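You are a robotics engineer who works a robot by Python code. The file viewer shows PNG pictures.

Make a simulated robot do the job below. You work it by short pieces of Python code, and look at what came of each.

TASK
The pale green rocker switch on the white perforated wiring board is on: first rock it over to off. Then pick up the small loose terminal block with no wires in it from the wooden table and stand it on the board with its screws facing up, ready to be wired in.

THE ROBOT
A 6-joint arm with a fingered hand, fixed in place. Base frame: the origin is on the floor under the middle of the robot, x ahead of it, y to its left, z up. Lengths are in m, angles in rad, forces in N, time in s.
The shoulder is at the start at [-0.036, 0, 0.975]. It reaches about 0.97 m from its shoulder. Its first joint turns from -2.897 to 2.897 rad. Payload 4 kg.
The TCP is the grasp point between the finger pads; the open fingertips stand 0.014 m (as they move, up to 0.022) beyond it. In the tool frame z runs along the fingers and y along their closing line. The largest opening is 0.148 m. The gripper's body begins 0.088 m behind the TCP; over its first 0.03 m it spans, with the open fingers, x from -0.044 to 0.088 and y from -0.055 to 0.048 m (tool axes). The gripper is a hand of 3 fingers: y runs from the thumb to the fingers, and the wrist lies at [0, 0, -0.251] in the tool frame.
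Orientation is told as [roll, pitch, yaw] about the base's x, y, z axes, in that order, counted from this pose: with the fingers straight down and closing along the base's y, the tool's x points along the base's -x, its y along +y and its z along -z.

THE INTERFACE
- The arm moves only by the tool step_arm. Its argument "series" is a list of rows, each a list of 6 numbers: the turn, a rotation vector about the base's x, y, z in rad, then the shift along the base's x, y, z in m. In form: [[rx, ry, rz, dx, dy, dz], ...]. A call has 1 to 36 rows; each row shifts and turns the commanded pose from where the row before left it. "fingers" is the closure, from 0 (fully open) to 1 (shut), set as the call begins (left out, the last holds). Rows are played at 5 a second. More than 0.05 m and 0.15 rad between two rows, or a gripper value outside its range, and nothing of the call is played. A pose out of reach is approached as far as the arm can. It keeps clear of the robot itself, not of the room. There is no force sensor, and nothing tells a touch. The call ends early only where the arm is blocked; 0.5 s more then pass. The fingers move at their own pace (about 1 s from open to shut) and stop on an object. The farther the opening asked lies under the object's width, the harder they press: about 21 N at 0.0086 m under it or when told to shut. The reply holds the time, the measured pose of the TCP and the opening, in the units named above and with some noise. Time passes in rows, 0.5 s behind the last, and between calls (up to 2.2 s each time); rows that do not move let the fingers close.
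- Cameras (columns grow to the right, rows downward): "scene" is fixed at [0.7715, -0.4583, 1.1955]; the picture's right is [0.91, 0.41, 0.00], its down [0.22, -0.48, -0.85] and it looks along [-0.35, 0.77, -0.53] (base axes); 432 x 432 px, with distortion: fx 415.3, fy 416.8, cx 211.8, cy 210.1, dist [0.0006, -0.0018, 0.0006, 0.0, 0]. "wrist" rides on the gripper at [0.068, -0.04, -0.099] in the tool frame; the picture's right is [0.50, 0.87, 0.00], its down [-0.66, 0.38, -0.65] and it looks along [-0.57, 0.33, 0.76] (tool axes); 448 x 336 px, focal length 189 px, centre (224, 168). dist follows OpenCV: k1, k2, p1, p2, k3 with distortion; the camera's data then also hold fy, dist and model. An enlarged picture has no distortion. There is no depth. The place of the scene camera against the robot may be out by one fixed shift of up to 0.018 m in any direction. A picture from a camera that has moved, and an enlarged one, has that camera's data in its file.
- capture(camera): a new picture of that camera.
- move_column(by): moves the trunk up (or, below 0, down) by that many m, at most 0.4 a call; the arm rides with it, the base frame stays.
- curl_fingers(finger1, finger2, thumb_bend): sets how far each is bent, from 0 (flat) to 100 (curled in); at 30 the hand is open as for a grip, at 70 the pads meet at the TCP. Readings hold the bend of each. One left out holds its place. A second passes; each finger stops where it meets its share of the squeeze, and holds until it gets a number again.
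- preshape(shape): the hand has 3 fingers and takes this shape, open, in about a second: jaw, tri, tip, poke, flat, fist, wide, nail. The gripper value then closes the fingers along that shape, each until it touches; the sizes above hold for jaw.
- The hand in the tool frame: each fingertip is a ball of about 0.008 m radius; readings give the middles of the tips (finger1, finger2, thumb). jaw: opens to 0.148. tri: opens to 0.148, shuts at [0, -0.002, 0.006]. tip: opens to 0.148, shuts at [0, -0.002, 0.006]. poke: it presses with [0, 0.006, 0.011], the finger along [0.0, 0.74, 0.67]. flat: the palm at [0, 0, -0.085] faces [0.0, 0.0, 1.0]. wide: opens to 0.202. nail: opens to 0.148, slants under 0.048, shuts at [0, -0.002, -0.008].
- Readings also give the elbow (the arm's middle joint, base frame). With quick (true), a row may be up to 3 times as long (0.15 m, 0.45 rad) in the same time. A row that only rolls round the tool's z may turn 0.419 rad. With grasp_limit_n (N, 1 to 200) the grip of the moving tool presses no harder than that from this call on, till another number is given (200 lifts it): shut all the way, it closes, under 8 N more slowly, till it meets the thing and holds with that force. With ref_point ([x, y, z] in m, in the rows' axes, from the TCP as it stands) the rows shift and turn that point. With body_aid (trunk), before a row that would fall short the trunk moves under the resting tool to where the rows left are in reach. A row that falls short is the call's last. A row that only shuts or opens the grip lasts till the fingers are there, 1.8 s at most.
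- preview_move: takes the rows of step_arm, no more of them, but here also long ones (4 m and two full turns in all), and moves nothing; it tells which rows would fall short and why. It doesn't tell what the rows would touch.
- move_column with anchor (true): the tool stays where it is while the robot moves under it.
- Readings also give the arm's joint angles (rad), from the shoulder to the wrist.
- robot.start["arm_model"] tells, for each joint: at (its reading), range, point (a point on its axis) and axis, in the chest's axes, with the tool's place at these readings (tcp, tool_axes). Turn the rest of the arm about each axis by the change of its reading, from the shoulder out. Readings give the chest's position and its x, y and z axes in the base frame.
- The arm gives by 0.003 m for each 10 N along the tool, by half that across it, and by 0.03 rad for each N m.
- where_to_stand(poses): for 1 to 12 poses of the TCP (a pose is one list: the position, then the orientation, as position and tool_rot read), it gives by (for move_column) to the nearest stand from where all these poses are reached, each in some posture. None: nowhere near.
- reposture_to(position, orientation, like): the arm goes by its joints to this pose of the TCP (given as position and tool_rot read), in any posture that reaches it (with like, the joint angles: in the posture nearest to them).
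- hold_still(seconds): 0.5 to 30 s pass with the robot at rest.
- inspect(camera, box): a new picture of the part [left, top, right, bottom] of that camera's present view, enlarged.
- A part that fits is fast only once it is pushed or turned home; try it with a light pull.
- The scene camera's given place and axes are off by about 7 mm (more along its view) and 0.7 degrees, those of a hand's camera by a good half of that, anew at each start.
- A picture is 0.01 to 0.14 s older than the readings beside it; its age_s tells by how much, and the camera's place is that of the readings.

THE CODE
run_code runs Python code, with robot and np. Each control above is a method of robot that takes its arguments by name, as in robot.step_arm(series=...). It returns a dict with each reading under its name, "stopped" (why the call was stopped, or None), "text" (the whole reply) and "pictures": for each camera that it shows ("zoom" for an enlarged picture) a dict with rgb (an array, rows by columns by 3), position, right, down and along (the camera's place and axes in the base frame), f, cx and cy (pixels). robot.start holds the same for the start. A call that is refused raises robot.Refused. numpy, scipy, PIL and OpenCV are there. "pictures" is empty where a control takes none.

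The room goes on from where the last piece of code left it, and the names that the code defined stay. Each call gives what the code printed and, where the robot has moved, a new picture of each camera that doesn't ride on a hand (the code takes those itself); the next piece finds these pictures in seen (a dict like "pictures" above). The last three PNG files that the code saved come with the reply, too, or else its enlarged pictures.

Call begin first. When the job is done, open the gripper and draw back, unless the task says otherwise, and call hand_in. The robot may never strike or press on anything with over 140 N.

Request:
begin()

```text
The code runs in /workdir/runs/start0.
time_s: 0.0
position: [0.2005, 0.3372, 0.8629]
tool_rot: [-0.001, 0.0, 0.001]
opening: 0.148
shape: jaw
bend: [30.0, 30.0, 30.0]
fingertips: [[0.0704, 0.0406, 0.0053], [-0.0707, 0.0411, 0.0061], [-0.0003, -0.0826, 0.0066]]
joint angles: [-1.028, 0.155, 0.0, 2.072, -0.243, 0.82, -0.386]
elbow: [0.0871, 0.0839, 1.3233]
trunk travel left (down, up): [-0.125, 0.192]
chest position: [-0.0639, 0.0003, 0.9819]
chest axes: [[0.9787, 0.0004, -0.2055], [-0.0004, 1.0, 0.0], [0.2055, 0.0001, 0.9787]]
at 0 s; pictures: scene
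```

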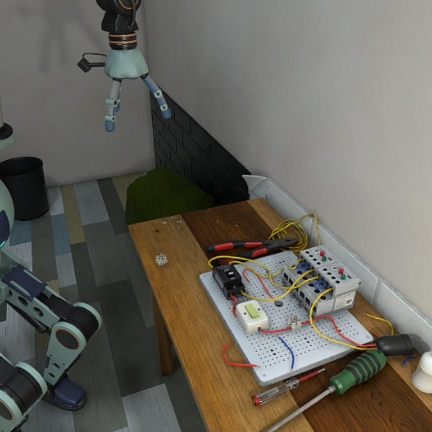

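```python
from PIL import Image
print({k:v for k,v in robot.start.items() if k not in('pictures',)})
for k,v in robot.start['pictures'].items(): print(k,{a:b for a,b in v.items() if a!='rgb'})
r=robot.inspect(camera='scene',box=[190,220,400,430])
Image.fromarray(r['pictures']['zoom']['rgb']).save('a.png')
print({a:b for a,b in r['pictures']['zoom'].items() if a!='rgb'})
r=robot.inspect(camera='scene',box=[125,225,197,297])
Image.fromarray(r['pictures']['zoom']['rgb']).save('b.png')
r=robot.capture(camera='wrist')
Image.fromarray(r['pictures']['wrist']['rgb']).save('c.png')
print({a:b for a,b in r['pictures']['wrist'].items() if a!='rgb'})
```

```text
{'stopped': None, 'text': 'time_s: 0.0\nposition: [0.2005, 0.3372, 0.8629]\ntool_rot: [-0.001, 0.0, 0.001]\nopening: 0.148\nshape: jaw\nbend: [30.0, 30.0, 30.0]\nfingertips: [[0.0704, 0.0406, 0.0053], [-0.0707, 0.0411, 0.0061], [-0.0003, -0.0826, 0.0066]]\njoint angles: [-1.028, 0.155, 0.0, 2.072, -0.243, 0.82, -0.386]\nelbow: [0.0871, 0.0839, 1.3233]\ntrunk travel left (down, up): [-0.125, 0.192]\nchest position: [-0.0639, 0.0003, 0.9819]\nchest axes: [[0.9787, 0.0004, -0.2055], [-0.0004, 1.0, 0.0], [0.2055, 0.0001, 0.9787]]', 'time_s': 0.0, 'position': [0.2005, 0.3372, 0.8629], 'tool_rot': [-0.001, 0.0, 0.001], 'opening': 0.148, 'shape': 'jaw', 'bend': [30.0, 30.0, 30.0], 'fingertips': [[0.0704, 0.0406, 0.0053], [-0.0707, 0.0411, 0.0061], [-0.0003, -0.0826, 0.0066]], 'joint angles': [-1.028, 0.155, 0.0, 2.072, -0.243, 0.82, -0.386], 'elbow': [0.0871, 0.0839, 1.3233], 'trunk travel left (down, up)': [-0.125, 0.192], 'chest position': [-0.0639, 0.0003, 0.9819], 'chest axes': [[0.9787, 0.0004, -0.2055], [-0.0004, 1.0, 0.0], [0.2055, 0.0001, 0.9787]], 'arm_model': {'at': [-1.02782, 0.15568, 0.0, 2.07153, -0.24278, 0.82118, -0.38572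], 'range': [[-2.86234, 2.86234], [-1.46608, 2.05949], [0.0, 0.0], [0.03491, 2.56563], [-2.86234, 2.86234], [-2.00713, 2.00713], [-3.00197, 3.00197]], 'point': [[0.03, 0.0, -0.1675], [0.03, 0.0, 0.0], [0.039, 0.0149, 0.111], [0.0794, 0.0819, 0.364], [0.1367, 0.1768, 0.3266], [0.2329, 0.3361, 0.1831], [0.2472, 0.3361, 0.1146]], 'axis': [[0.0, 0.0, -1.0], [-0.8562, 0.5167, 0.0], [0.0, 0.0, 0.0], [-0.8562, 0.5167, 0.0], [0.4093, 0.6782, -0.6104], [-0.9069, 0.3759, -0.1904], [0.2055, -0.0001, -0.9787]], 'slides': [False, False, False, False, False, False, False], 'tcp': [0.2844, 0.3361, -0.0622], 'tool_axes': [[-0.9787, -0.0004, -0.2055], [-0.0004, 1.0, -0.0001], [0.2055, -0.0001, -0.9787]]}}
scene {'position': array([ 0.7715, -0.4583,  1.1955]), 'right': array([0.9128, 0.4084, 0.    ]), 'down': array([ 0.2167, -0.4842, -0.8477]), 'along': array([-0.3462,  0.7738, -0.5305]), 'f': 415.3, 'cx': 211.8, 'cy': 210.1, 'fy': 416.8, 'dist': array([ 0.0006, -0.0018,  0.0006,  0.    ,  0.    ]), 'model': 'radial', 'age_s': 0.048}
wrist {'position': array([0.1336, 0.2966, 0.963 ]), 'right': array([-0.4998,  0.8661, -0.0011]), 'down': array([0.6555, 0.3791, 0.6532]), 'along': array([ 0.5662,  0.3257, -0.7572]), 'f': 189.3, 'cx': 224.0, 'cy': 168.0, 'age_s': 0.023}
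{'position': array([ 0.7715, -0.4583,  1.1955]), 'right': array([0.9128, 0.4084, 0.    ]), 'down': array([ 0.2167, -0.4842, -0.8477]), 'along': array([-0.3462,  0.7738, -0.5305]), 'f': 854.6, 'cx': 44.8, 'cy': -19.4, 'age_s': 0.048}
{'position': array([0.1336, 0.2966, 0.963 ]), 'right': array([-0.4998,  0.8661, -0.0011]), 'down': array([0.6555, 0.3791, 0.6532]), 'along': array([ 0.5662,  0.3257, -0.7572]), 'f': 189.3, 'cx': 224.0, 'cy': 168.0, 'age_s': 0.023}
at 0 s; pictures: a.png, b.png, c.png
```

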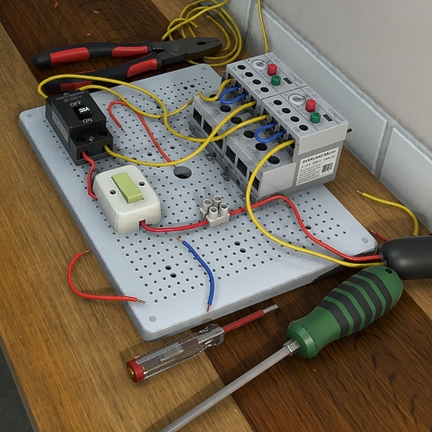

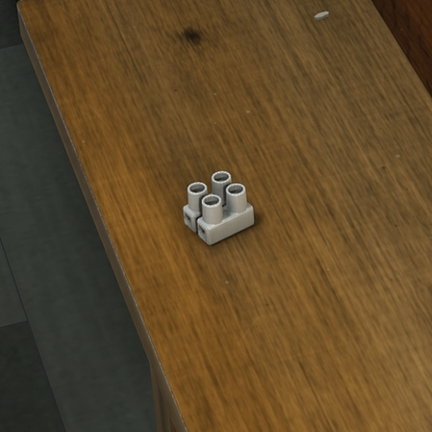

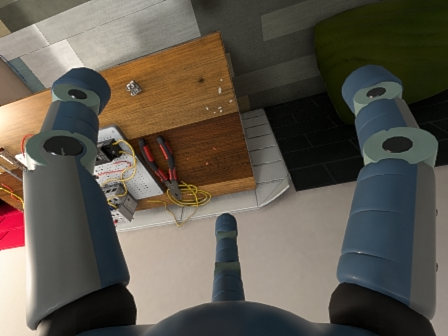

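```python
import cv2
def ray(p,u,v):
    fy=p.get('fy',p['f'])
    d=np.array(p['along'])+np.array(p['right'])*(u-p['cx'])/p['f']+np.array(p['down'])*(v-p['cy'])/fy
    return np.array(p['position']),d/np.linalg.norm(d)
def tri(rays):
    A=np.zeros((3,3));b=np.zeros(3)
    for o,d in rays:
        M=np.eye(3)-np.outer(d,d);A+=M;b+=M@o
    x=np.linalg.solve(A,b)
    return x,[float(np.linalg.norm(np.cross(x-o,d))) for o,d in rays]
def onz(p,u,v,z):
    o,d=ray(p,u,v);return o+d*(z-o[2])/d[2]
def proj(p,x):
    d=np.array(x)-p['position'];z=d@p['along']
    return np.array([p['cx']+p['f']*(d@p['right'])/z,p['cy']+p.get('fy',p['f'])*(d@p['down'])/z])
def save(p,n,s=1):
    im=Image.fromarray(p['rgb'])
    if s!=1: im=im.resize((int(im.width*s),int(im.height*s)),Image.LANCZOS)
    im.save(n)
def zoom(cam,box,n=None,s=1):
    p=robot.inspect(camera=cam,box=[int(b) for b in box])['pictures']['zoom']
    if n: save(p,n,s)
    return p
S0=robot.start['pictures']['scene']; W0=r['pictures']['wrist']
print(tri([ray(S0,161,259),ray(W0,134,88)]))
print('corner',tri([ray(S0,128,225),ray(W0,219,32)]))
zs=zoom('scene',[220,285,292,357],'a.png',2)
zw=zoom('wrist',[60,50,220,230],'b.png',2)
zb=zoom('scene',[185,225,375,415],'c.png',2)
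```

```text
(array([0.33825278, 0.20419376, 0.56710273]), [0.0032740978895045353, 0.0032740978895045418])
corner (array([0.17228744, 0.30897818, 0.55501703]), [0.0034271485979931967, 0.003427148597993124])
at 0 s; pictures: a.png, b.png, c.png
```

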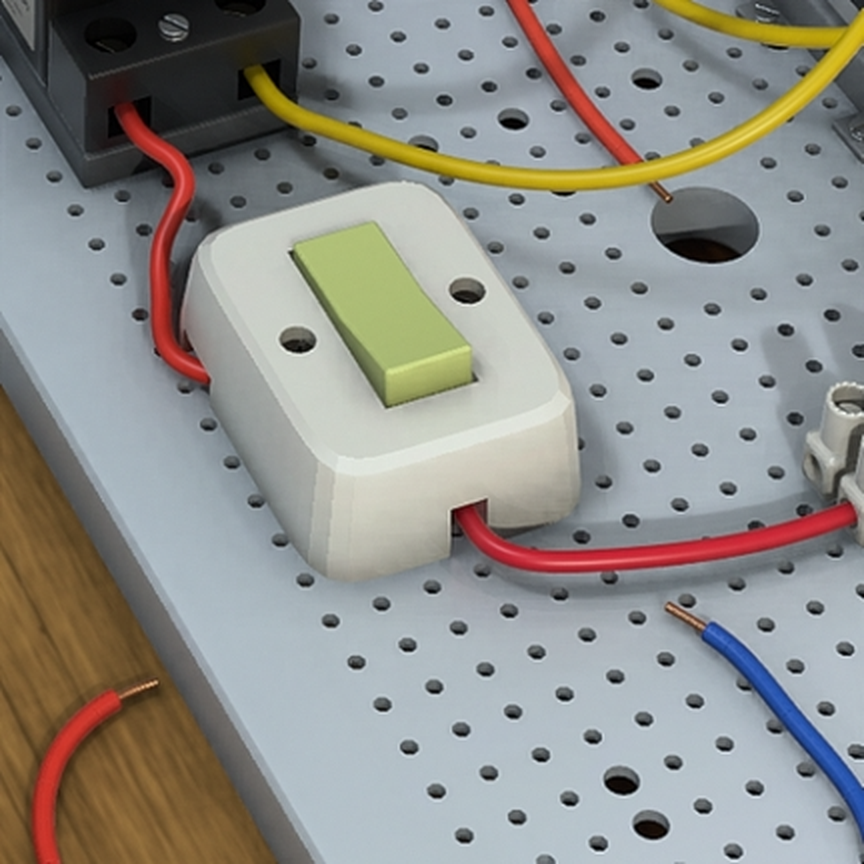

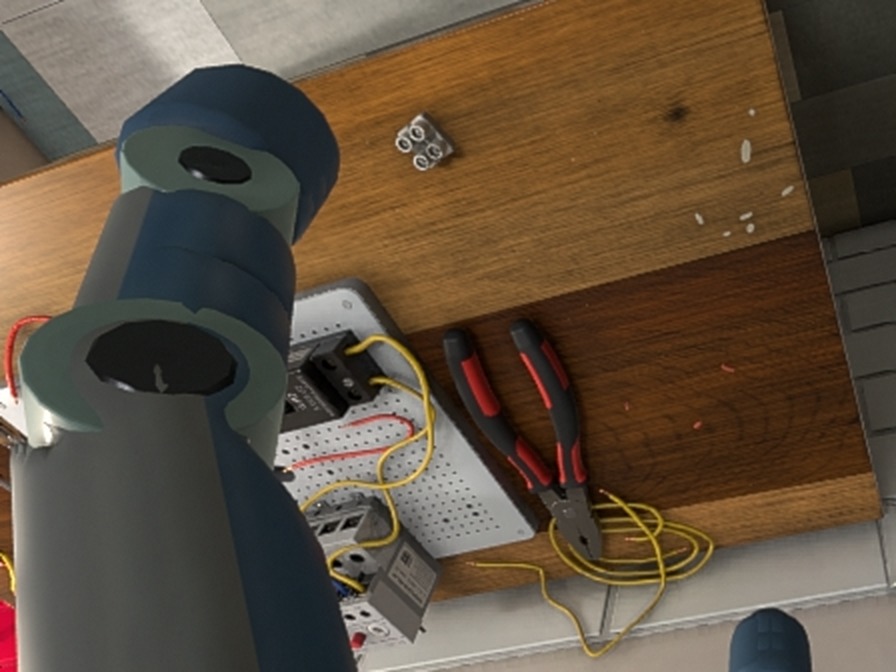

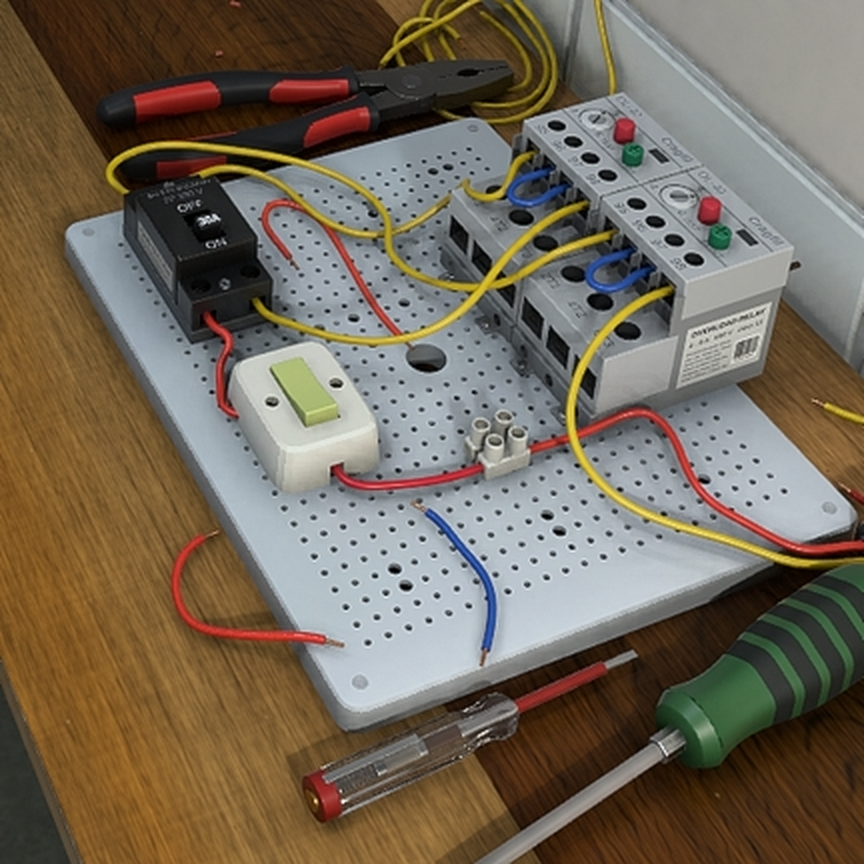

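```python
for n,(u,v,z) in dict(c1=(128,225,.555),c2=(265,198,.555),e=(207,430,.555),back=(400,335,.555)).items(): print(n,onz(S0,u,v,z))
for n,(u,v,z) in dict(b1=(65,235,.567),b2=(345,725,.567),b3=(864,515,.567),b4=(480,118,.567),sw=(305,390,.595),tb=(498,440,.58),relay=(680,200,.65)).items(): print(n,onz(zb,u/2,v/2,z))
print(robot.where_to_stand(poses=[[0.6,0.1,0.6,0,0,0],[0.6,0.1,0.75,0,0,0],[0.34,0.2,0.56,0,0,0]])['text'])
```

```text
c1 [0.17458783 0.31157685 0.555     ]
c2 [0.47325987 0.60542918 0.555     ]
e [ 0.61269414 -0.12183632  0.555     ]
back [0.87958344 0.20608064 0.555     ]
b1 [0.4512921  0.18814272 0.567     ]
b2 [ 0.66675318 -0.01858037  0.567     ]
b3 [0.83436033 0.1656882  0.567     ]
b4 [0.61570085 0.36624044 0.567     ]
sw [0.60376952 0.11083139 0.595     ]
tb [0.68510718 0.13125892 0.58      ]
relay [0.73295642 0.23547967 0.65      ]
by: -0.1
at 0 s; pictures: scene
```

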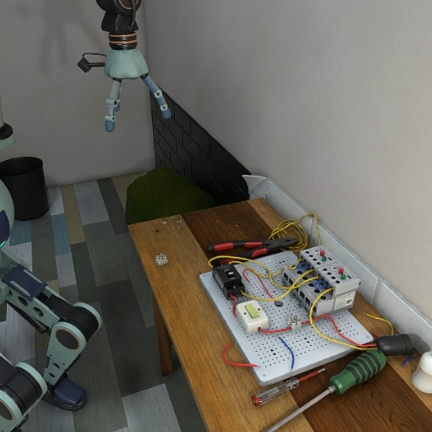

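```python
from scipy.spatial.transform import Rotation as Rot
R0=np.diag([-1.,1,-1])
def Rof(rpy): return Rot.from_euler('xyz',rpy).as_matrix()@R0
def rpyof(R): return Rot.from_matrix(R@R0.T).as_euler('xyz')
cmd={'p':np.array(robot.start['position']),'R':Rof([0,0,0])}
last=robot.start
def show(r):
    print({k:r[k] for k in ('time_s','position','tool_rot','opening','bend','fingertips','joint angles','stopped') if k in r})
def rows_to(p,R=None,step=0.04,rstep=0.12,p0=None,Ra=None):
    p0=cmd['p'] if p0 is None else p0; Ra=cmd['R'] if Ra is None else Ra
    R=Ra if R is None else R
    dp=np.array(p)-p0; rv=Rot.from_matrix(R@Ra.T).as_rotvec()
    n=int(max(1,np.ceil(np.linalg.norm(dp)/step),np.ceil(np.linalg.norm(rv)/rstep)))
    return [list(map(float,np.r_[rv/n,dp/n]))]*n
def go(p,R=None,step=0.04,rstep=0.12,pad=0,quiet=False,**kw):
    global last
    rows=rows_to(p,R,step,rstep)+[[0.]*6]*pad
    for i in range(0,len(rows),36):
        last=robot.step_arm(series=rows[i:i+36],**kw)
        if last['stopped']:
            print('STOPPED',last['text']); cmd['p']=np.array(last['position']); cmd['R']=Rof(last['tool_rot']); return last
    cmd['p']=np.array(p,float)
    if R is not None: cmd['R']=R
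    if not quiet: show(last)
    return last
def wrist(n=None,s=2):
    p=robot.capture(camera='wrist')['pictures']['wrist']
    if n: save(p,n,s)
    return p
r=robot.move_column(by=-0.1,anchor=True);print(r['text'])
print(robot.preview_move(series=rows_to([0.52,0.08,0.75],Rof([0,0,0])))['text'])
```

```text
time_s: 2.1
position: [0.201, 0.3365, 0.8636]
tool_rot: [-0.001, 0.0, 0.001]
opening: 0.148
shape: jaw
bend: [30.0, 30.0, 30.0]
fingertips: [[0.0704, 0.0406, 0.0053], [-0.0707, 0.0411, 0.0061], [-0.0003, -0.0826, 0.0066]]
joint angles: [-1.15, -0.017, 0.0, 1.948, -0.248, 1.121, -0.323]
elbow: [0.0898, 0.0294, 1.2323]
trunk travel left (down, up): [-0.025, 0.292]
chest position: [-0.0452, -0.0009, 0.8775]
chest axes: [[0.9702, 0.0, -0.2424], [0.0, 1.0, 0.0], [0.2424, 0.0, 0.9702]]
every row is in reach
fingertips at the last pose, as now bent (base frame): [[0.448, 0.12, 0.743], [0.59, 0.12, 0.743], [0.52, -0.003, 0.743]]
at 2 s; pictures: scene
```

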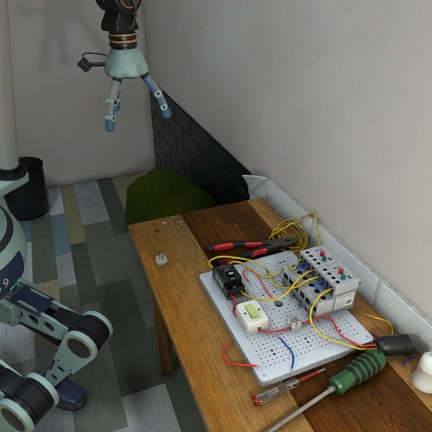

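```python
go([0.52,0.06,0.76],Rof([0,0,0]))
W1=wrist('a.png')
```

```text
{'time_s': 4.8, 'position': [0.5173, 0.0583, 0.7596], 'tool_rot': [0.003, 0.002, 0.0], 'opening': 0.148, 'bend': [30.0, 30.0, 30.0], 'fingertips': [[0.0704, 0.0406, 0.0053], [-0.0707, 0.0411, 0.0061], [-0.0003, -0.0826, 0.0066]], 'joint angles': [-0.119, 0.307, 0.0, 1.606, -0.031, 0.99, -1.438], 'stopped': None}
at 5 s; pictures: scene, a.png
```

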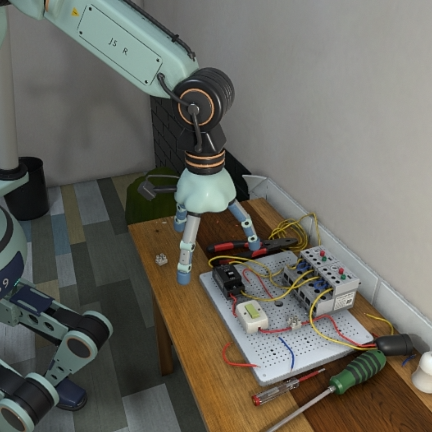

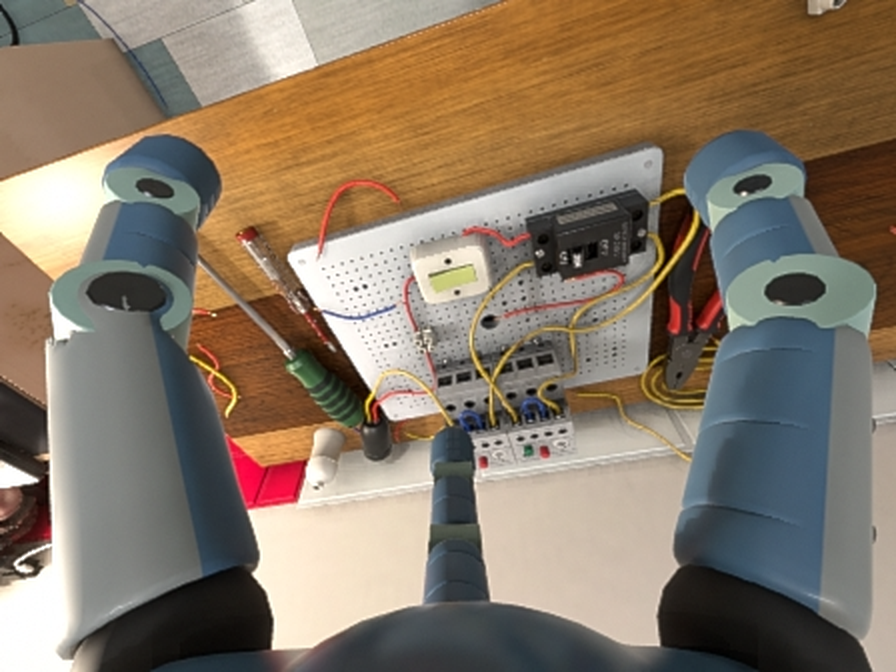

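```python
r=robot.hold_still(seconds=0.5);show(r)
Z1=zoom('wrist',[190,105,265,161],'a.png',2)
Z1b=zoom('wrist',[135,65,345,222],'b.png',2)
print({a:b for a,b in Z1.items() if a!='rgb'},Z1['rgb'].shape)
```

```text
{'time_s': 5.3, 'position': [0.5175, 0.0583, 0.7595], 'tool_rot': [0.0, 0.001, 0.002], 'opening': 0.148, 'bend': [30.0, 30.0, 30.0], 'fingertips': [[0.0704, 0.0406, 0.0053], [-0.0707, 0.0411, 0.0061], [-0.0003, -0.0826, 0.0066]], 'joint angles': [-0.12, 0.305, 0.0, 1.607, -0.035, 0.984, -1.435], 'stopped': None}
{'position': array([0.4511, 0.0194, 0.858 ]), 'right': array([-5.012e-01,  8.654e-01,  7.000e-04]), 'down': array([0.6556, 0.3791, 0.6531]), 'along': array([ 0.5649,  0.3277, -0.7573]), 'f': 1130.9, 'cx': 203.1, 'cy': 377.1, 'age_s': 0.054} (336, 448, 3)
at 5 s; pictures: scene, a.png, b.png
```

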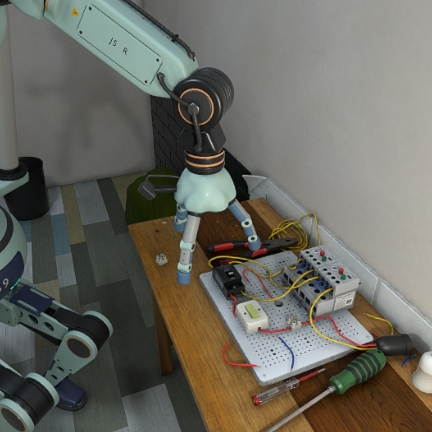

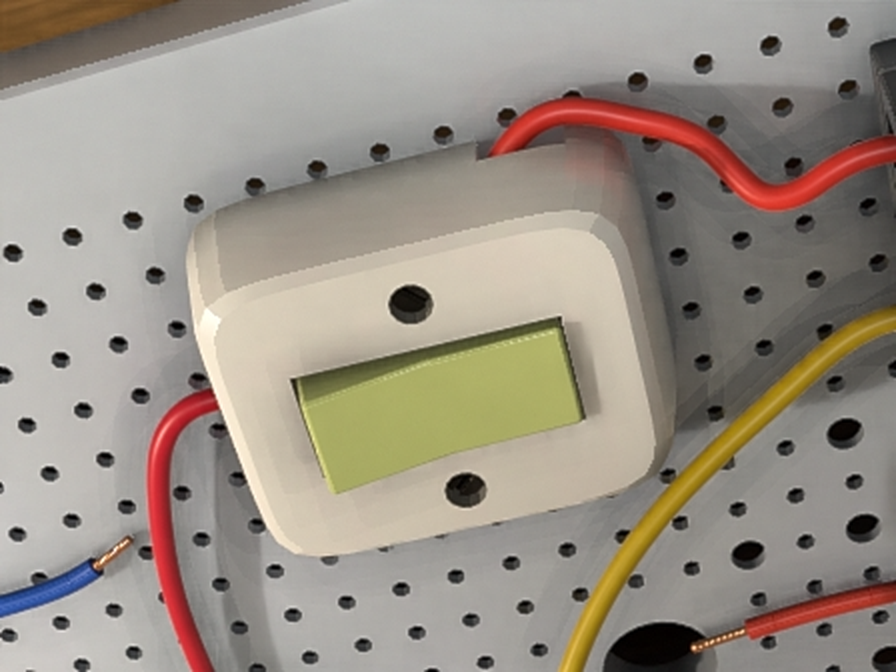

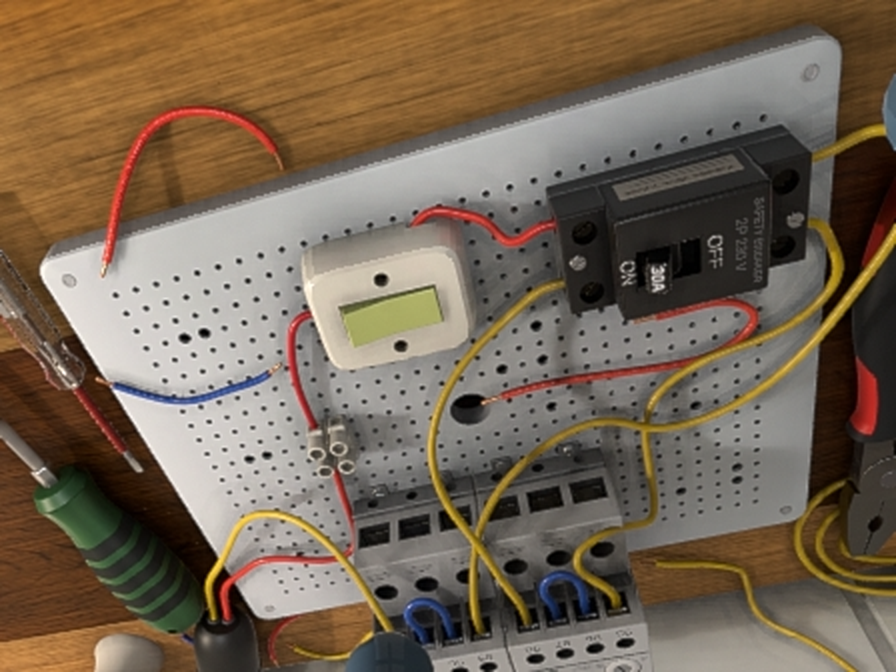

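```python
go([0.62,0.03,0.75],Rof([0,0,0.5]),pad=2)
W2=wrist('a.png')
c=proj(W2,[0.604,0.111,0.595]);print(c)
Z2=zoom('wrist',[c[0]-37,c[1]-28,c[0]+38,c[1]+28],'b.png',2)
Z2b=zoom('wrist',[c[0]-110,c[1]-75,c[0]+110,c[1]+90],'c.png',2)
```

```text
{'time_s': 6.7, 'position': [0.6195, 0.0298, 0.7481], 'tool_rot': [0.0, -0.001, 0.503], 'opening': 0.148, 'bend': [30.0, 30.0, 30.0], 'fingertips': [[0.0704, 0.0406, 0.0053], [-0.0707, 0.0411, 0.0061], [-0.0003, -0.0826, 0.0066]], 'joint angles': [-0.051, 0.583, 0.0, 1.133, -0.01, 1.182, -2.019], 'stopped': None}
[261.02630411 126.68341222]
at 7 s; pictures: scene, a.png, b.png, c.png
```

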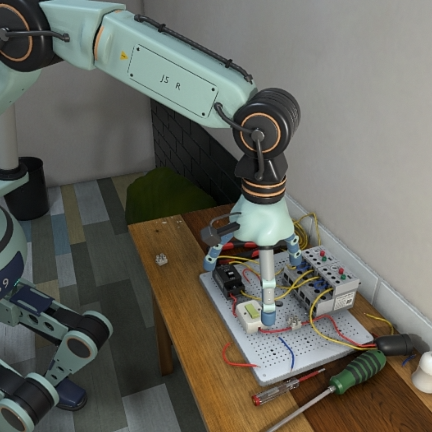

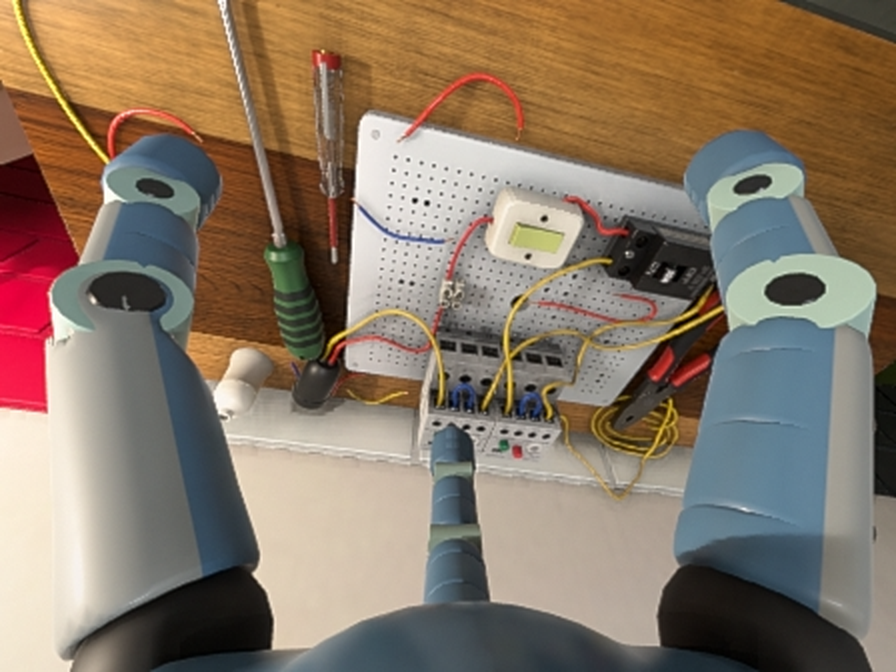

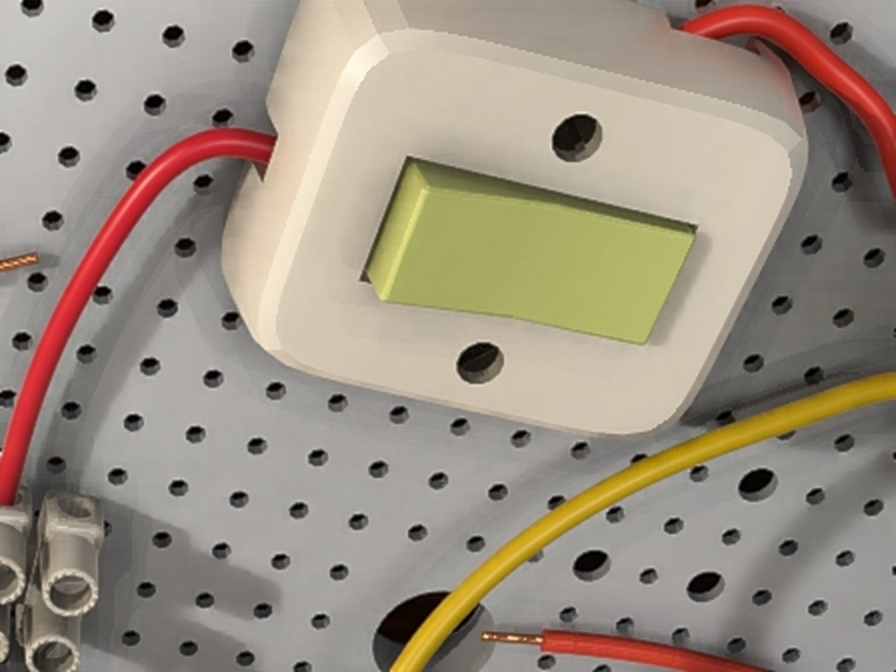

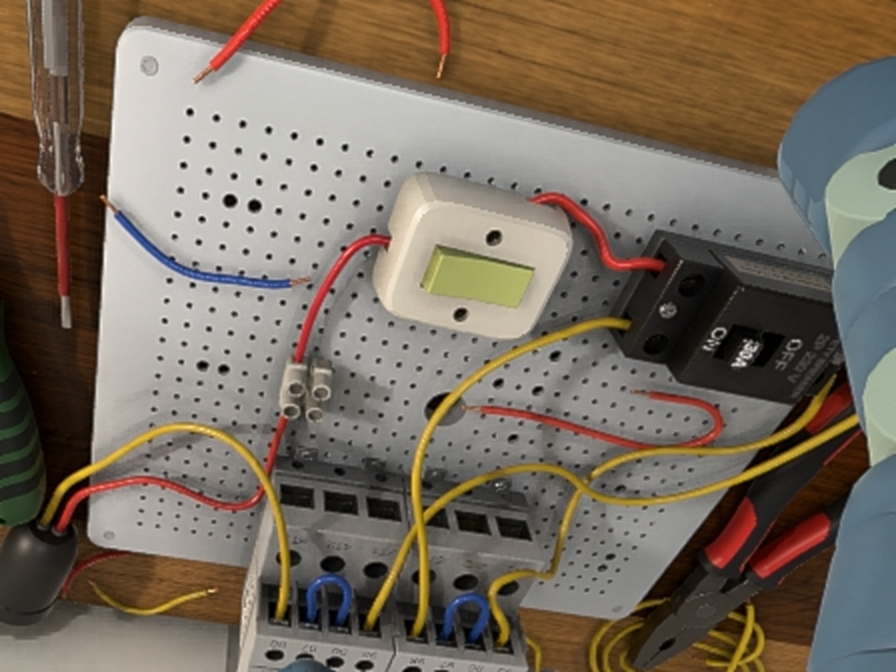

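```python
def R2(p,u,v,s=2): return ray(p,(u+.5)/s-.5,(v+.5)/s-.5)
np.set_printoptions(precision=4,suppress=True)
pts={
'holeA':[(Z1,410,303),(Z2,577,137),(zs,297,340)],
'holeB':[(Z1,465,489),(Z2,480,362),(zs,467,291)],
'rk_hi_near':[(Z1,305,404),(Z2,428,187),(zs,387,372)],
'rk_hi_far':[(Z1,337,492),(Z2,385,301),(zs,471,347)],
'rk_lo_near':[(Z1,557,328),(Z2,694,234),(zs,294,243)],
'rk_lo_far':[(Z1,579,419),(Z2,644,344),(zs,375,222)],
'bscrew1':[(Z1b,69,280),(Z2b,149,65),(zb,359,682)],
'bscrew2':[(Z1b,268,609),(Z2b,109,536),(zb,829,508)],
'bscrew3':[(Z1b,786,510),(Z2b,617,609),(zb,472,128)],
'h1':[(Z1b,185,338),(Z2b,230,201),(zb,405,585)],
'h2':[(Z1b,205,333),(Z2b,255,206),(zb,394,569)],
'h3':[(Z1b,250,459),(Z2b,202,366),(zb,559,530)],
}
for k,v in pts.items():
    a,e=tri([R2(*q) for q in v[:2]]); b,e2=tri([R2(*q) for q in v])
    print(k,a,np.array(e),b,np.array(e2))
```

```text
holeA [0.5794 0.0943 0.5948] [0.0001 0.0001] [0.5848 0.0998 0.5873] [0.0032 0.0056 0.0078]
holeB [0.601  0.1158 0.5948] [0. 0.] [0.6071 0.1226 0.5861] [0.0034 0.0055 0.0073]
rk_hi_near [0.5966 0.0882 0.6005] [0.0002 0.0002] [0.6025 0.0936 0.593 ] [0.0032 0.0056 0.0077]
rk_hi_far [0.6071 0.0989 0.6002] [0. 0.] [0.6133 0.1049 0.5922] [0.0034 0.0054 0.0075]
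rk_lo_near [0.572  0.1123 0.5967] [0.0002 0.0002] [0.5772 0.1185 0.589 ] [0.0032 0.0057 0.0079]
rk_lo_far [0.5823 0.1225 0.5971] [0.0001 0.0001] [0.588  0.1296 0.5881] [0.0034 0.0056 0.0075]
bscrew1 [ 0.6542 -0.0073  0.5702] [0.0004 0.0004] [ 0.6597 -0.0049  0.5666] [0.0034 0.0051 0.0083]
bscrew2 [0.8061 0.1517 0.5728] [0.0011 0.0011] [0.8177 0.1593 0.5644] [0.0043 0.0029 0.0056]
bscrew3 [0.6019 0.3439 0.5727] [0.0008 0.0008] [0.6084 0.3639 0.5582] [0.0035 0.0051 0.0042]
h1 [0.6569 0.0432 0.5707] [0.0001 0.0001] [0.663  0.0469 0.5653] [0.0035 0.0049 0.0078]
h2 [0.65   0.0495 0.571 ] [0.0002 0.0002] [0.6564 0.0534 0.5647] [0.0033 0.005  0.0077]
h3 [0.7079 0.096  0.5693] [0.0002 0.0002] [0.7148 0.1009 0.5637] [0.0037 0.004  0.007 ]
at 7 s; pictures: none, as the robot has not moved
```

```python
views=[]
def snap(c3,half=37):
    W=wrist(); c=proj(W,c3)
    l=int(np.clip(c[0]-half,0,448-2*half)); t=int(np.clip(c[1]-half*.75,0,336-1.5*half))
    return zoom('wrist',[l,t,l+2*half,t+int(1.5*half)])
def Rz(a): return Rot.from_euler('z',a).as_matrix()
ctr=np.array([0.62,0.08,0.58])
ims=[]
for yaw in (-0.6,-1.6,-2.6):
    off=Rz(yaw)@np.array([-0.06,-0.035,0])
    go([ctr[0]+off[0],ctr[1]+off[1],0.75],Rof([0,0,yaw]),pad=3)
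    Za=snap([0.590,0.105,0.595]); Zb=snap([0.655,0.045,0.571],60)
    views.append((Za,Zb,dict(last)))
    ims.append(np.hstack([Za['rgb'],Zb['rgb']]))
for i,n in enumerate('abc'): Image.fromarray(ims[i]).resize((1792,672),Image.LANCZOS).save(n+'.png')
```

```text
{'time_s': 9.4, 'position': [0.5496, 0.0841, 0.7484], 'tool_rot': [0.001, -0.002, -0.601], 'opening': 0.148, 'bend': [30.0, 30.0, 30.0], 'fingertips': [[0.0704, 0.0406, 0.0053], [-0.0707, 0.0411, 0.0061], [-0.0003, -0.0826, 0.0066]], 'joint angles': [-0.162, 0.407, 0.0, 1.468, -0.045, 1.025, -0.791], 'stopped': None}
{'time_s': 11.9, 'position': [0.5872, 0.1383, 0.7485], 'tool_rot': [0.001, -0.002, -1.602], 'opening': 0.148, 'bend': [30.0, 30.0, 30.0], 'fingertips': [[0.0704, 0.0406, 0.0053], [-0.0707, 0.0411, 0.0061], [-0.0003, -0.0826, 0.0066]], 'joint angles': [-0.246, 0.538, 0.0, 1.23, -0.066, 1.138, 0.297], 'stopped': None}
{'time_s': 14.4, 'position': [0.6531, 0.1393, 0.7473], 'tool_rot': [-0.001, -0.003, -2.602], 'opening': 0.148, 'bend': [30.0, 30.0, 30.0], 'fingertips': [[0.0704, 0.0406, 0.0053], [-0.0707, 0.0411, 0.0061], [-0.0003, -0.0826, 0.0066]], 'joint angles': [-0.223, 0.775, 0.0, 0.771, -0.058, 1.361, 1.26], 'stopped': None}
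at 14 s; pictures: scene, a.png, b.png, c.png
```

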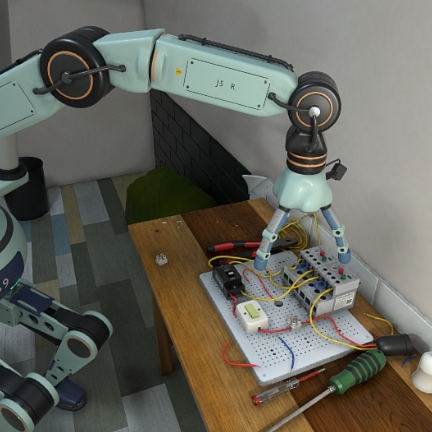

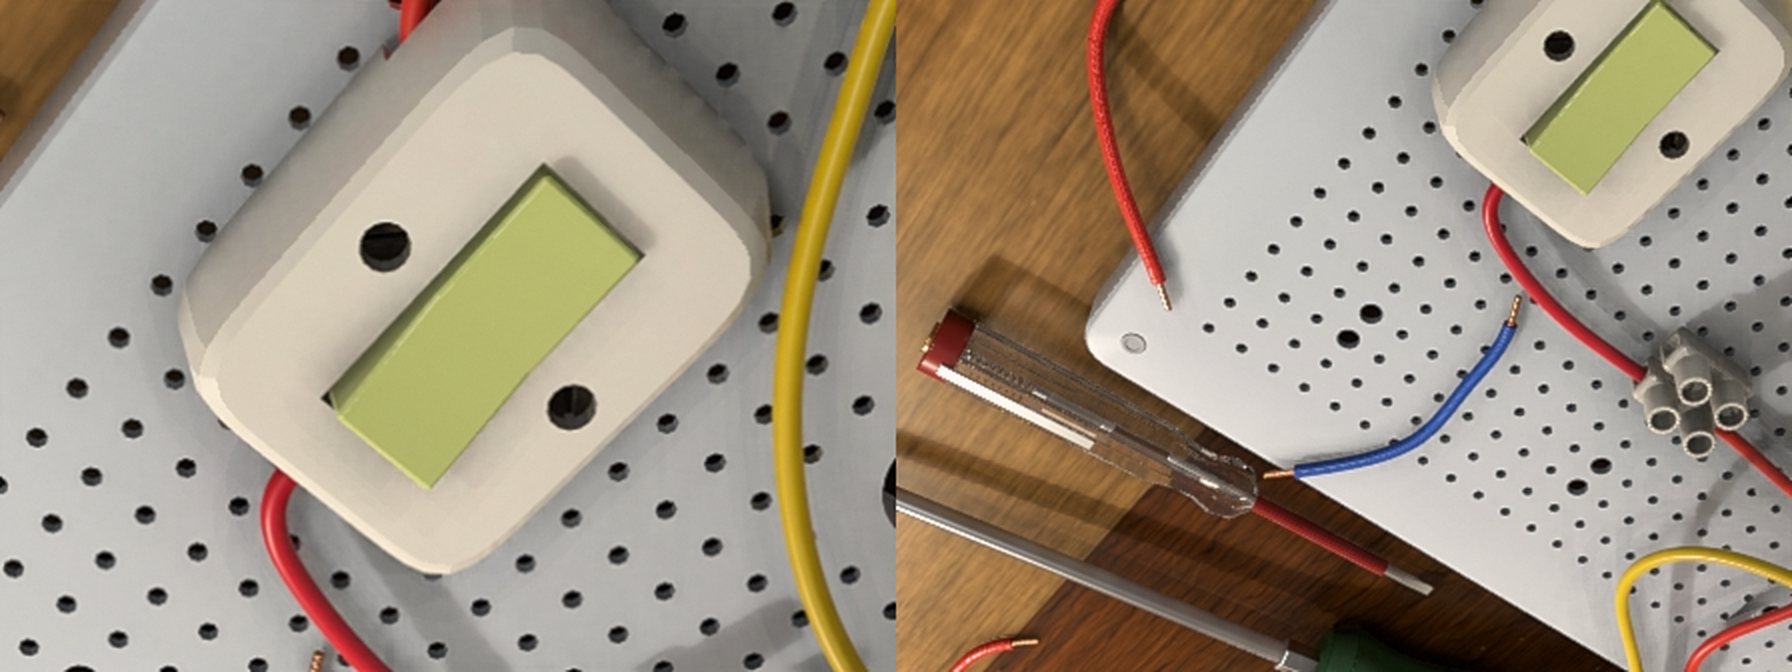

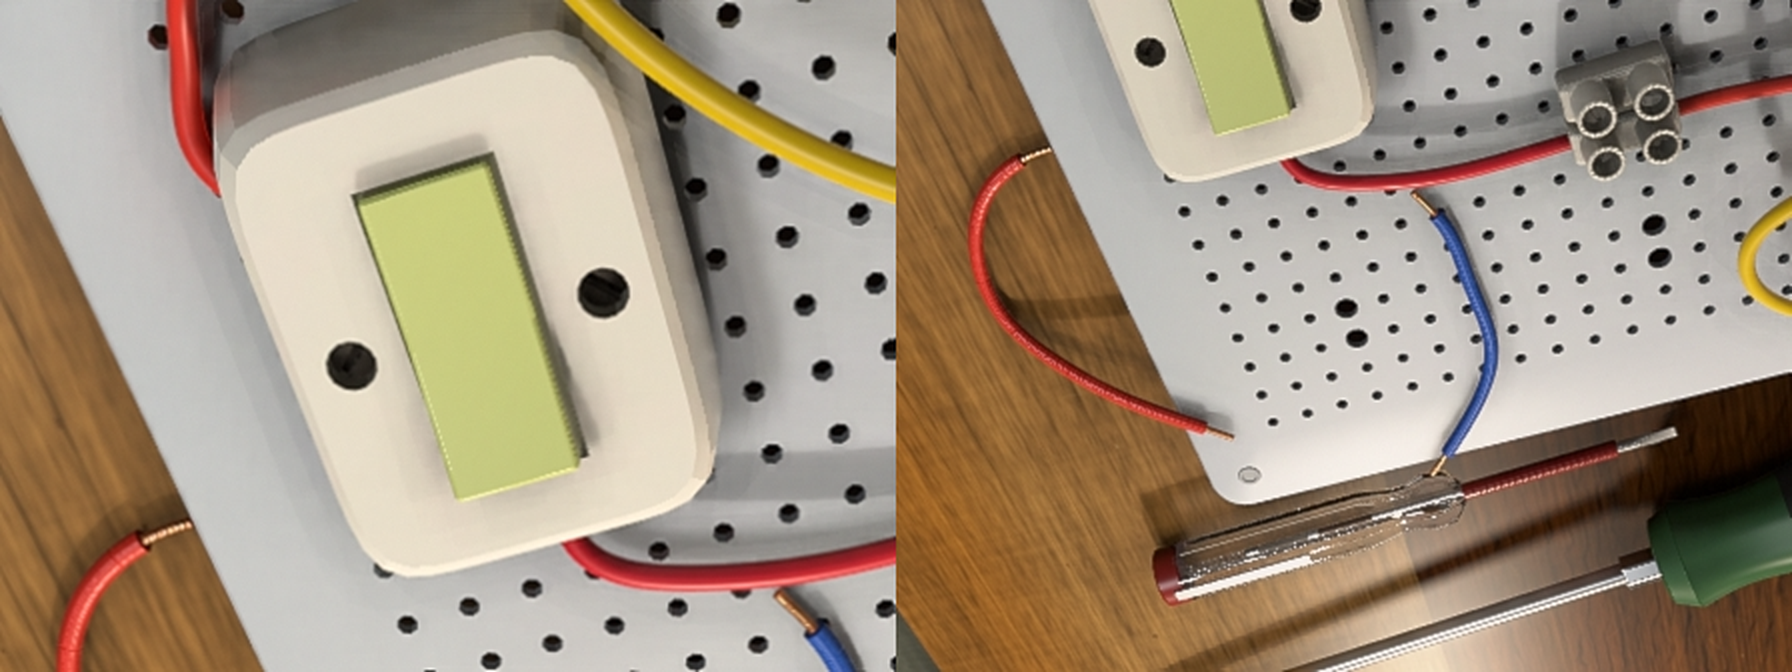

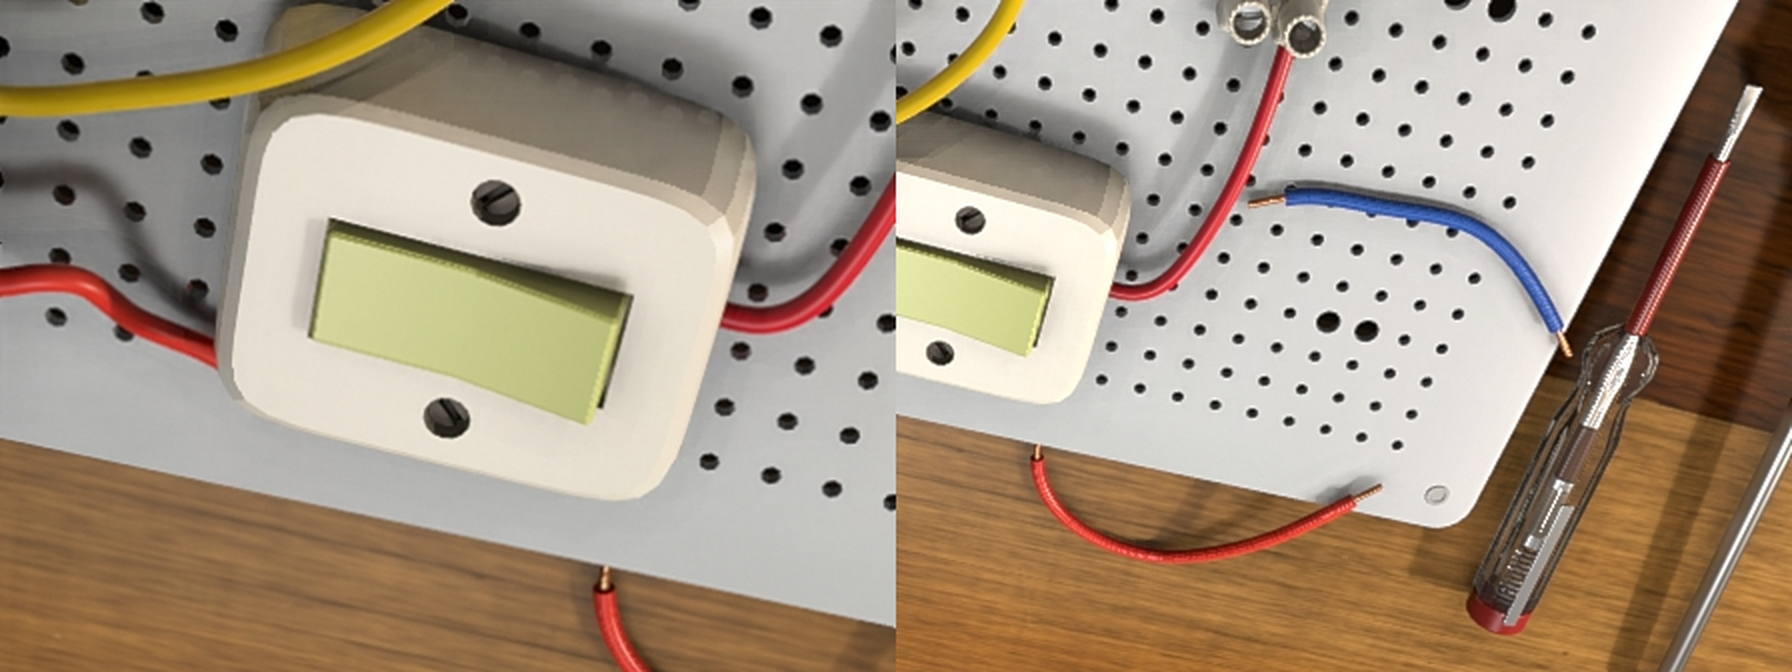

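```python
from scipy.optimize import least_squares
(A3,B3,_),(A4,B4,_),(A5,B5,_)=views
o=896
pts['holeA']+= [(A3,385,246),(A4,352,365),(A5,446,417)]
pts['holeB']+= [(A3,572,407),(A4,603,292),(A5,496,202)]
pts['rk_hi_near']+=[(A3,338,416),(A4,458,498),(A5,586,424)]
pts['rk_hi_far']+=[(A3,430,488),(A4,576,466),(A5,613,322)]
pts['bscrew1']+=[(B3,1133-o,342),(B4,1249-o,475),(B5,1436-o,494)]
pts['h1']+=[(B3,1348-o,339),(B4,1357-o,338),(B5,1366-o,330)]
pts['h2']+=[(B3,1371-o,313),(B4,1346-o,308),(B5,1328-o,321)]
pts['h3']+=[(B3,1578-o,486),(B4,1659-o,257),(B5,1501-o,8)]
def isscene(p): return np.linalg.norm(p['position']-S0['position'])<1e-3
def corr(p,x):
    M=np.array([p['right'],p['down'],p['along']]).T
    q=dict(p); q['position']=p['position']+M@x[:3]
    M2=M@Rot.from_rotvec(x[3:6]).as_matrix()
    q['right'],q['down'],q['along']=M2.T
    return q
def bundle(pts,prior=None):
    keys=list(pts); X0=np.array([tri([R2(*q) for q in pts[k]])[0] for k in keys])
    poses=[]
    def pid(p):
        for i,q in enumerate(poses):
            if np.linalg.norm(q-p['position'])<0.004: return i
        poses.append(p['position']); return len(poses)-1
    obs=[(i,pid(q[0]),q) for i,k in enumerate(keys) for q in pts[k]]
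    n=len(keys);m=len(poses)
    def f(x):
        X=x[12:12+3*n].reshape(n,3);N=x[12+3*n:].reshape(m,6);res=[]
        for i,j,(p,u,v) in obs:
            q=corr(p,x[6:12]) if isscene(p) else corr(p,x[:6]+N[j])
            res+=list((proj(q,X[i])-(np.array([u,v])+.5)/2+.5)/1.0)
        res+=list(x[:3]/0.004)+list(x[3:6]/0.007)+list(x[6:9]/0.012)+list(x[9:12]/0.012)
        res+=list((N/np.array([.0006]*3+[.002]*3)).ravel())
        return np.array(res)
    s=least_squares(f,np.r_[np.zeros(12),X0.ravel(),np.zeros(6*m)],x_scale=0.001)
    cov=np.linalg.inv(s.jac.T@s.jac);sd=np.sqrt(np.diag(cov))
    print('rms',np.sqrt(np.mean(s.fun[:2*len(obs)]**2)),'wrist',s.x[:6],sd[:6],'scene',s.x[6:12])
    X=dict(zip(keys,s.x[12:12+3*n].reshape(n,3)))
    for i,k in enumerate(keys): print(k,X[k],sd[12+3*i:15+3*i])
    return s.x[:6],s.x[6:12],X
cw,cs,X=bundle(pts)
```

```text
rms 0.3516823099646455 wrist [-0.0026  0.0025  0.0013 -0.0012  0.005   0.005 ] [0.0011 0.0029 0.0031 0.0039 0.0042 0.0045] scene [-0.0081  0.0045  0.005   0.0072 -0.0028  0.006 ]
holeA [0.5814 0.0952 0.5968] [0.0006 0.0005 0.0051]
holeB [0.6028 0.1165 0.5969] [0.0005 0.0006 0.0051]
rk_hi_near [0.5985 0.0888 0.6029] [0.0005 0.0005 0.005 ]
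rk_hi_far [0.6087 0.0991 0.6031] [0.0005 0.0005 0.005 ]
rk_lo_near [0.574  0.1127 0.5994] [0.0007 0.0007 0.005 ]
rk_lo_far [0.5844 0.1232 0.5992] [0.0006 0.0007 0.0051]
bscrew1 [ 0.6542 -0.0061  0.5744] [0.0008 0.0012 0.0053]
bscrew2 [0.8061 0.1519 0.5751] [0.0024 0.0018 0.0057]
bscrew3 [0.6036 0.3431 0.5762] [0.0016 0.004  0.006 ]
h1 [0.6571 0.044  0.5747] [0.0007 0.0007 0.0053]
h2 [0.6506 0.0501 0.5745] [0.0006 0.0007 0.0053]
h3 [0.7062 0.0956 0.5749] [0.0011 0.0007 0.0054]
at 14 s; pictures: none, as the robot has not moved
```

```python
camT=np.array([0.068,-0.04,-0.099]); alongT=np.array([-0.57,0.33,0.76])
def lookpose(R,target,dist,updir=0.25):
    d=alongT+updir*np.array([0.66,-0.38,0.65]); d/=np.linalg.norm(d)
    return np.array(target)-R@d*dist-R@camT
tg=[0.62,0.08,0.58]
cands=[]
for yaw in (-2.6,-1.0):
  R=Rot.from_rotvec(np.array([0.4,-0.9,0])*0.55).as_matrix()@Rof([0,0,yaw])
  p=lookpose(R,tg,0.31); cands.append((p,R))
  tips=[p+R@np.array(t) for t in last['fingertips']]
  print(p,rpyof(R),np.array(tips), p+R@camT)
print(robot.preview_move(series=rows_to(*cands[0])+rows_to(*cands[1],p0=cands[0][0],Ra=cands[0][1]))['text'])
```

```text
[0.56   0.0936 0.7574] [ 0.0739  0.5371 -2.5797] [[0.634  0.0918 0.7915]
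 [0.532  0.027  0.7186]
 [0.5217 0.1662 0.7464]] [0.5428 0.1385 0.8745]
[0.487  0.0735 0.7123] [ 0.5365 -0.0784 -1.0216] [[0.4817 0.1541 0.723 ]
 [0.5559 0.0345 0.7336]
 [0.4314 0.0348 0.6646]] [0.3765 0.0913 0.7715]
every row is in reach
fingertips at the last pose, as now bent (base frame): [[0.482, 0.154, 0.722], [0.556, 0.033, 0.733], [0.431, 0.034, 0.665]]
at 14 s; pictures: scene
```

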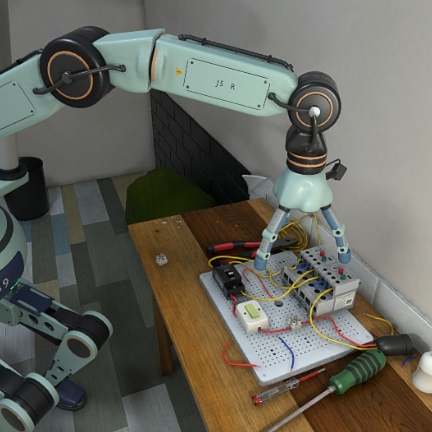

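```python
ims=[];views2=[]
for p,R in cands:
    go(p+[0,0,0.02],R,pad=3)
    Za=snap([0.590,0.105,0.595]); Zb=snap([0.655,0.045,0.571],60)
    views2.append((Za,Zb,dict(last)))
    ims.append(np.hstack([Za['rgb'],Zb['rgb']]))
for i,n in enumerate('ab'): Image.fromarray(ims[i]).resize((1792,672),Image.LANCZOS).save(n+'.png')
```

```text
{'time_s': 16.1, 'position': [0.5603, 0.0917, 0.7766], 'tool_rot': [0.073, 0.542, -2.579], 'opening': 0.148, 'bend': [30.0, 30.0, 30.0], 'fingertips': [[0.0704, 0.0406, 0.0053], [-0.0707, 0.0411, 0.0061], [-0.0003, -0.0826, 0.0066]], 'joint angles': [-0.094, 0.155, 0.0, 1.929, 0.476, 0.33, 0.7], 'stopped': None}
{'time_s': 19.6, 'position': [0.4875, 0.0711, 0.7309], 'tool_rot': [0.54, -0.078, -1.026], 'opening': 0.148, 'bend': [30.0, 30.0, 30.0], 'fingertips': [[0.0704, 0.0406, 0.0053], [-0.0707, 0.0411, 0.0061], [-0.0003, -0.0826, 0.0066]], 'joint angles': [-0.058, 0.091, 0.0, 2.215, 1.147, 0.188, -1.611], 'stopped': None}
at 20 s; pictures: scene, a.png, b.png
```

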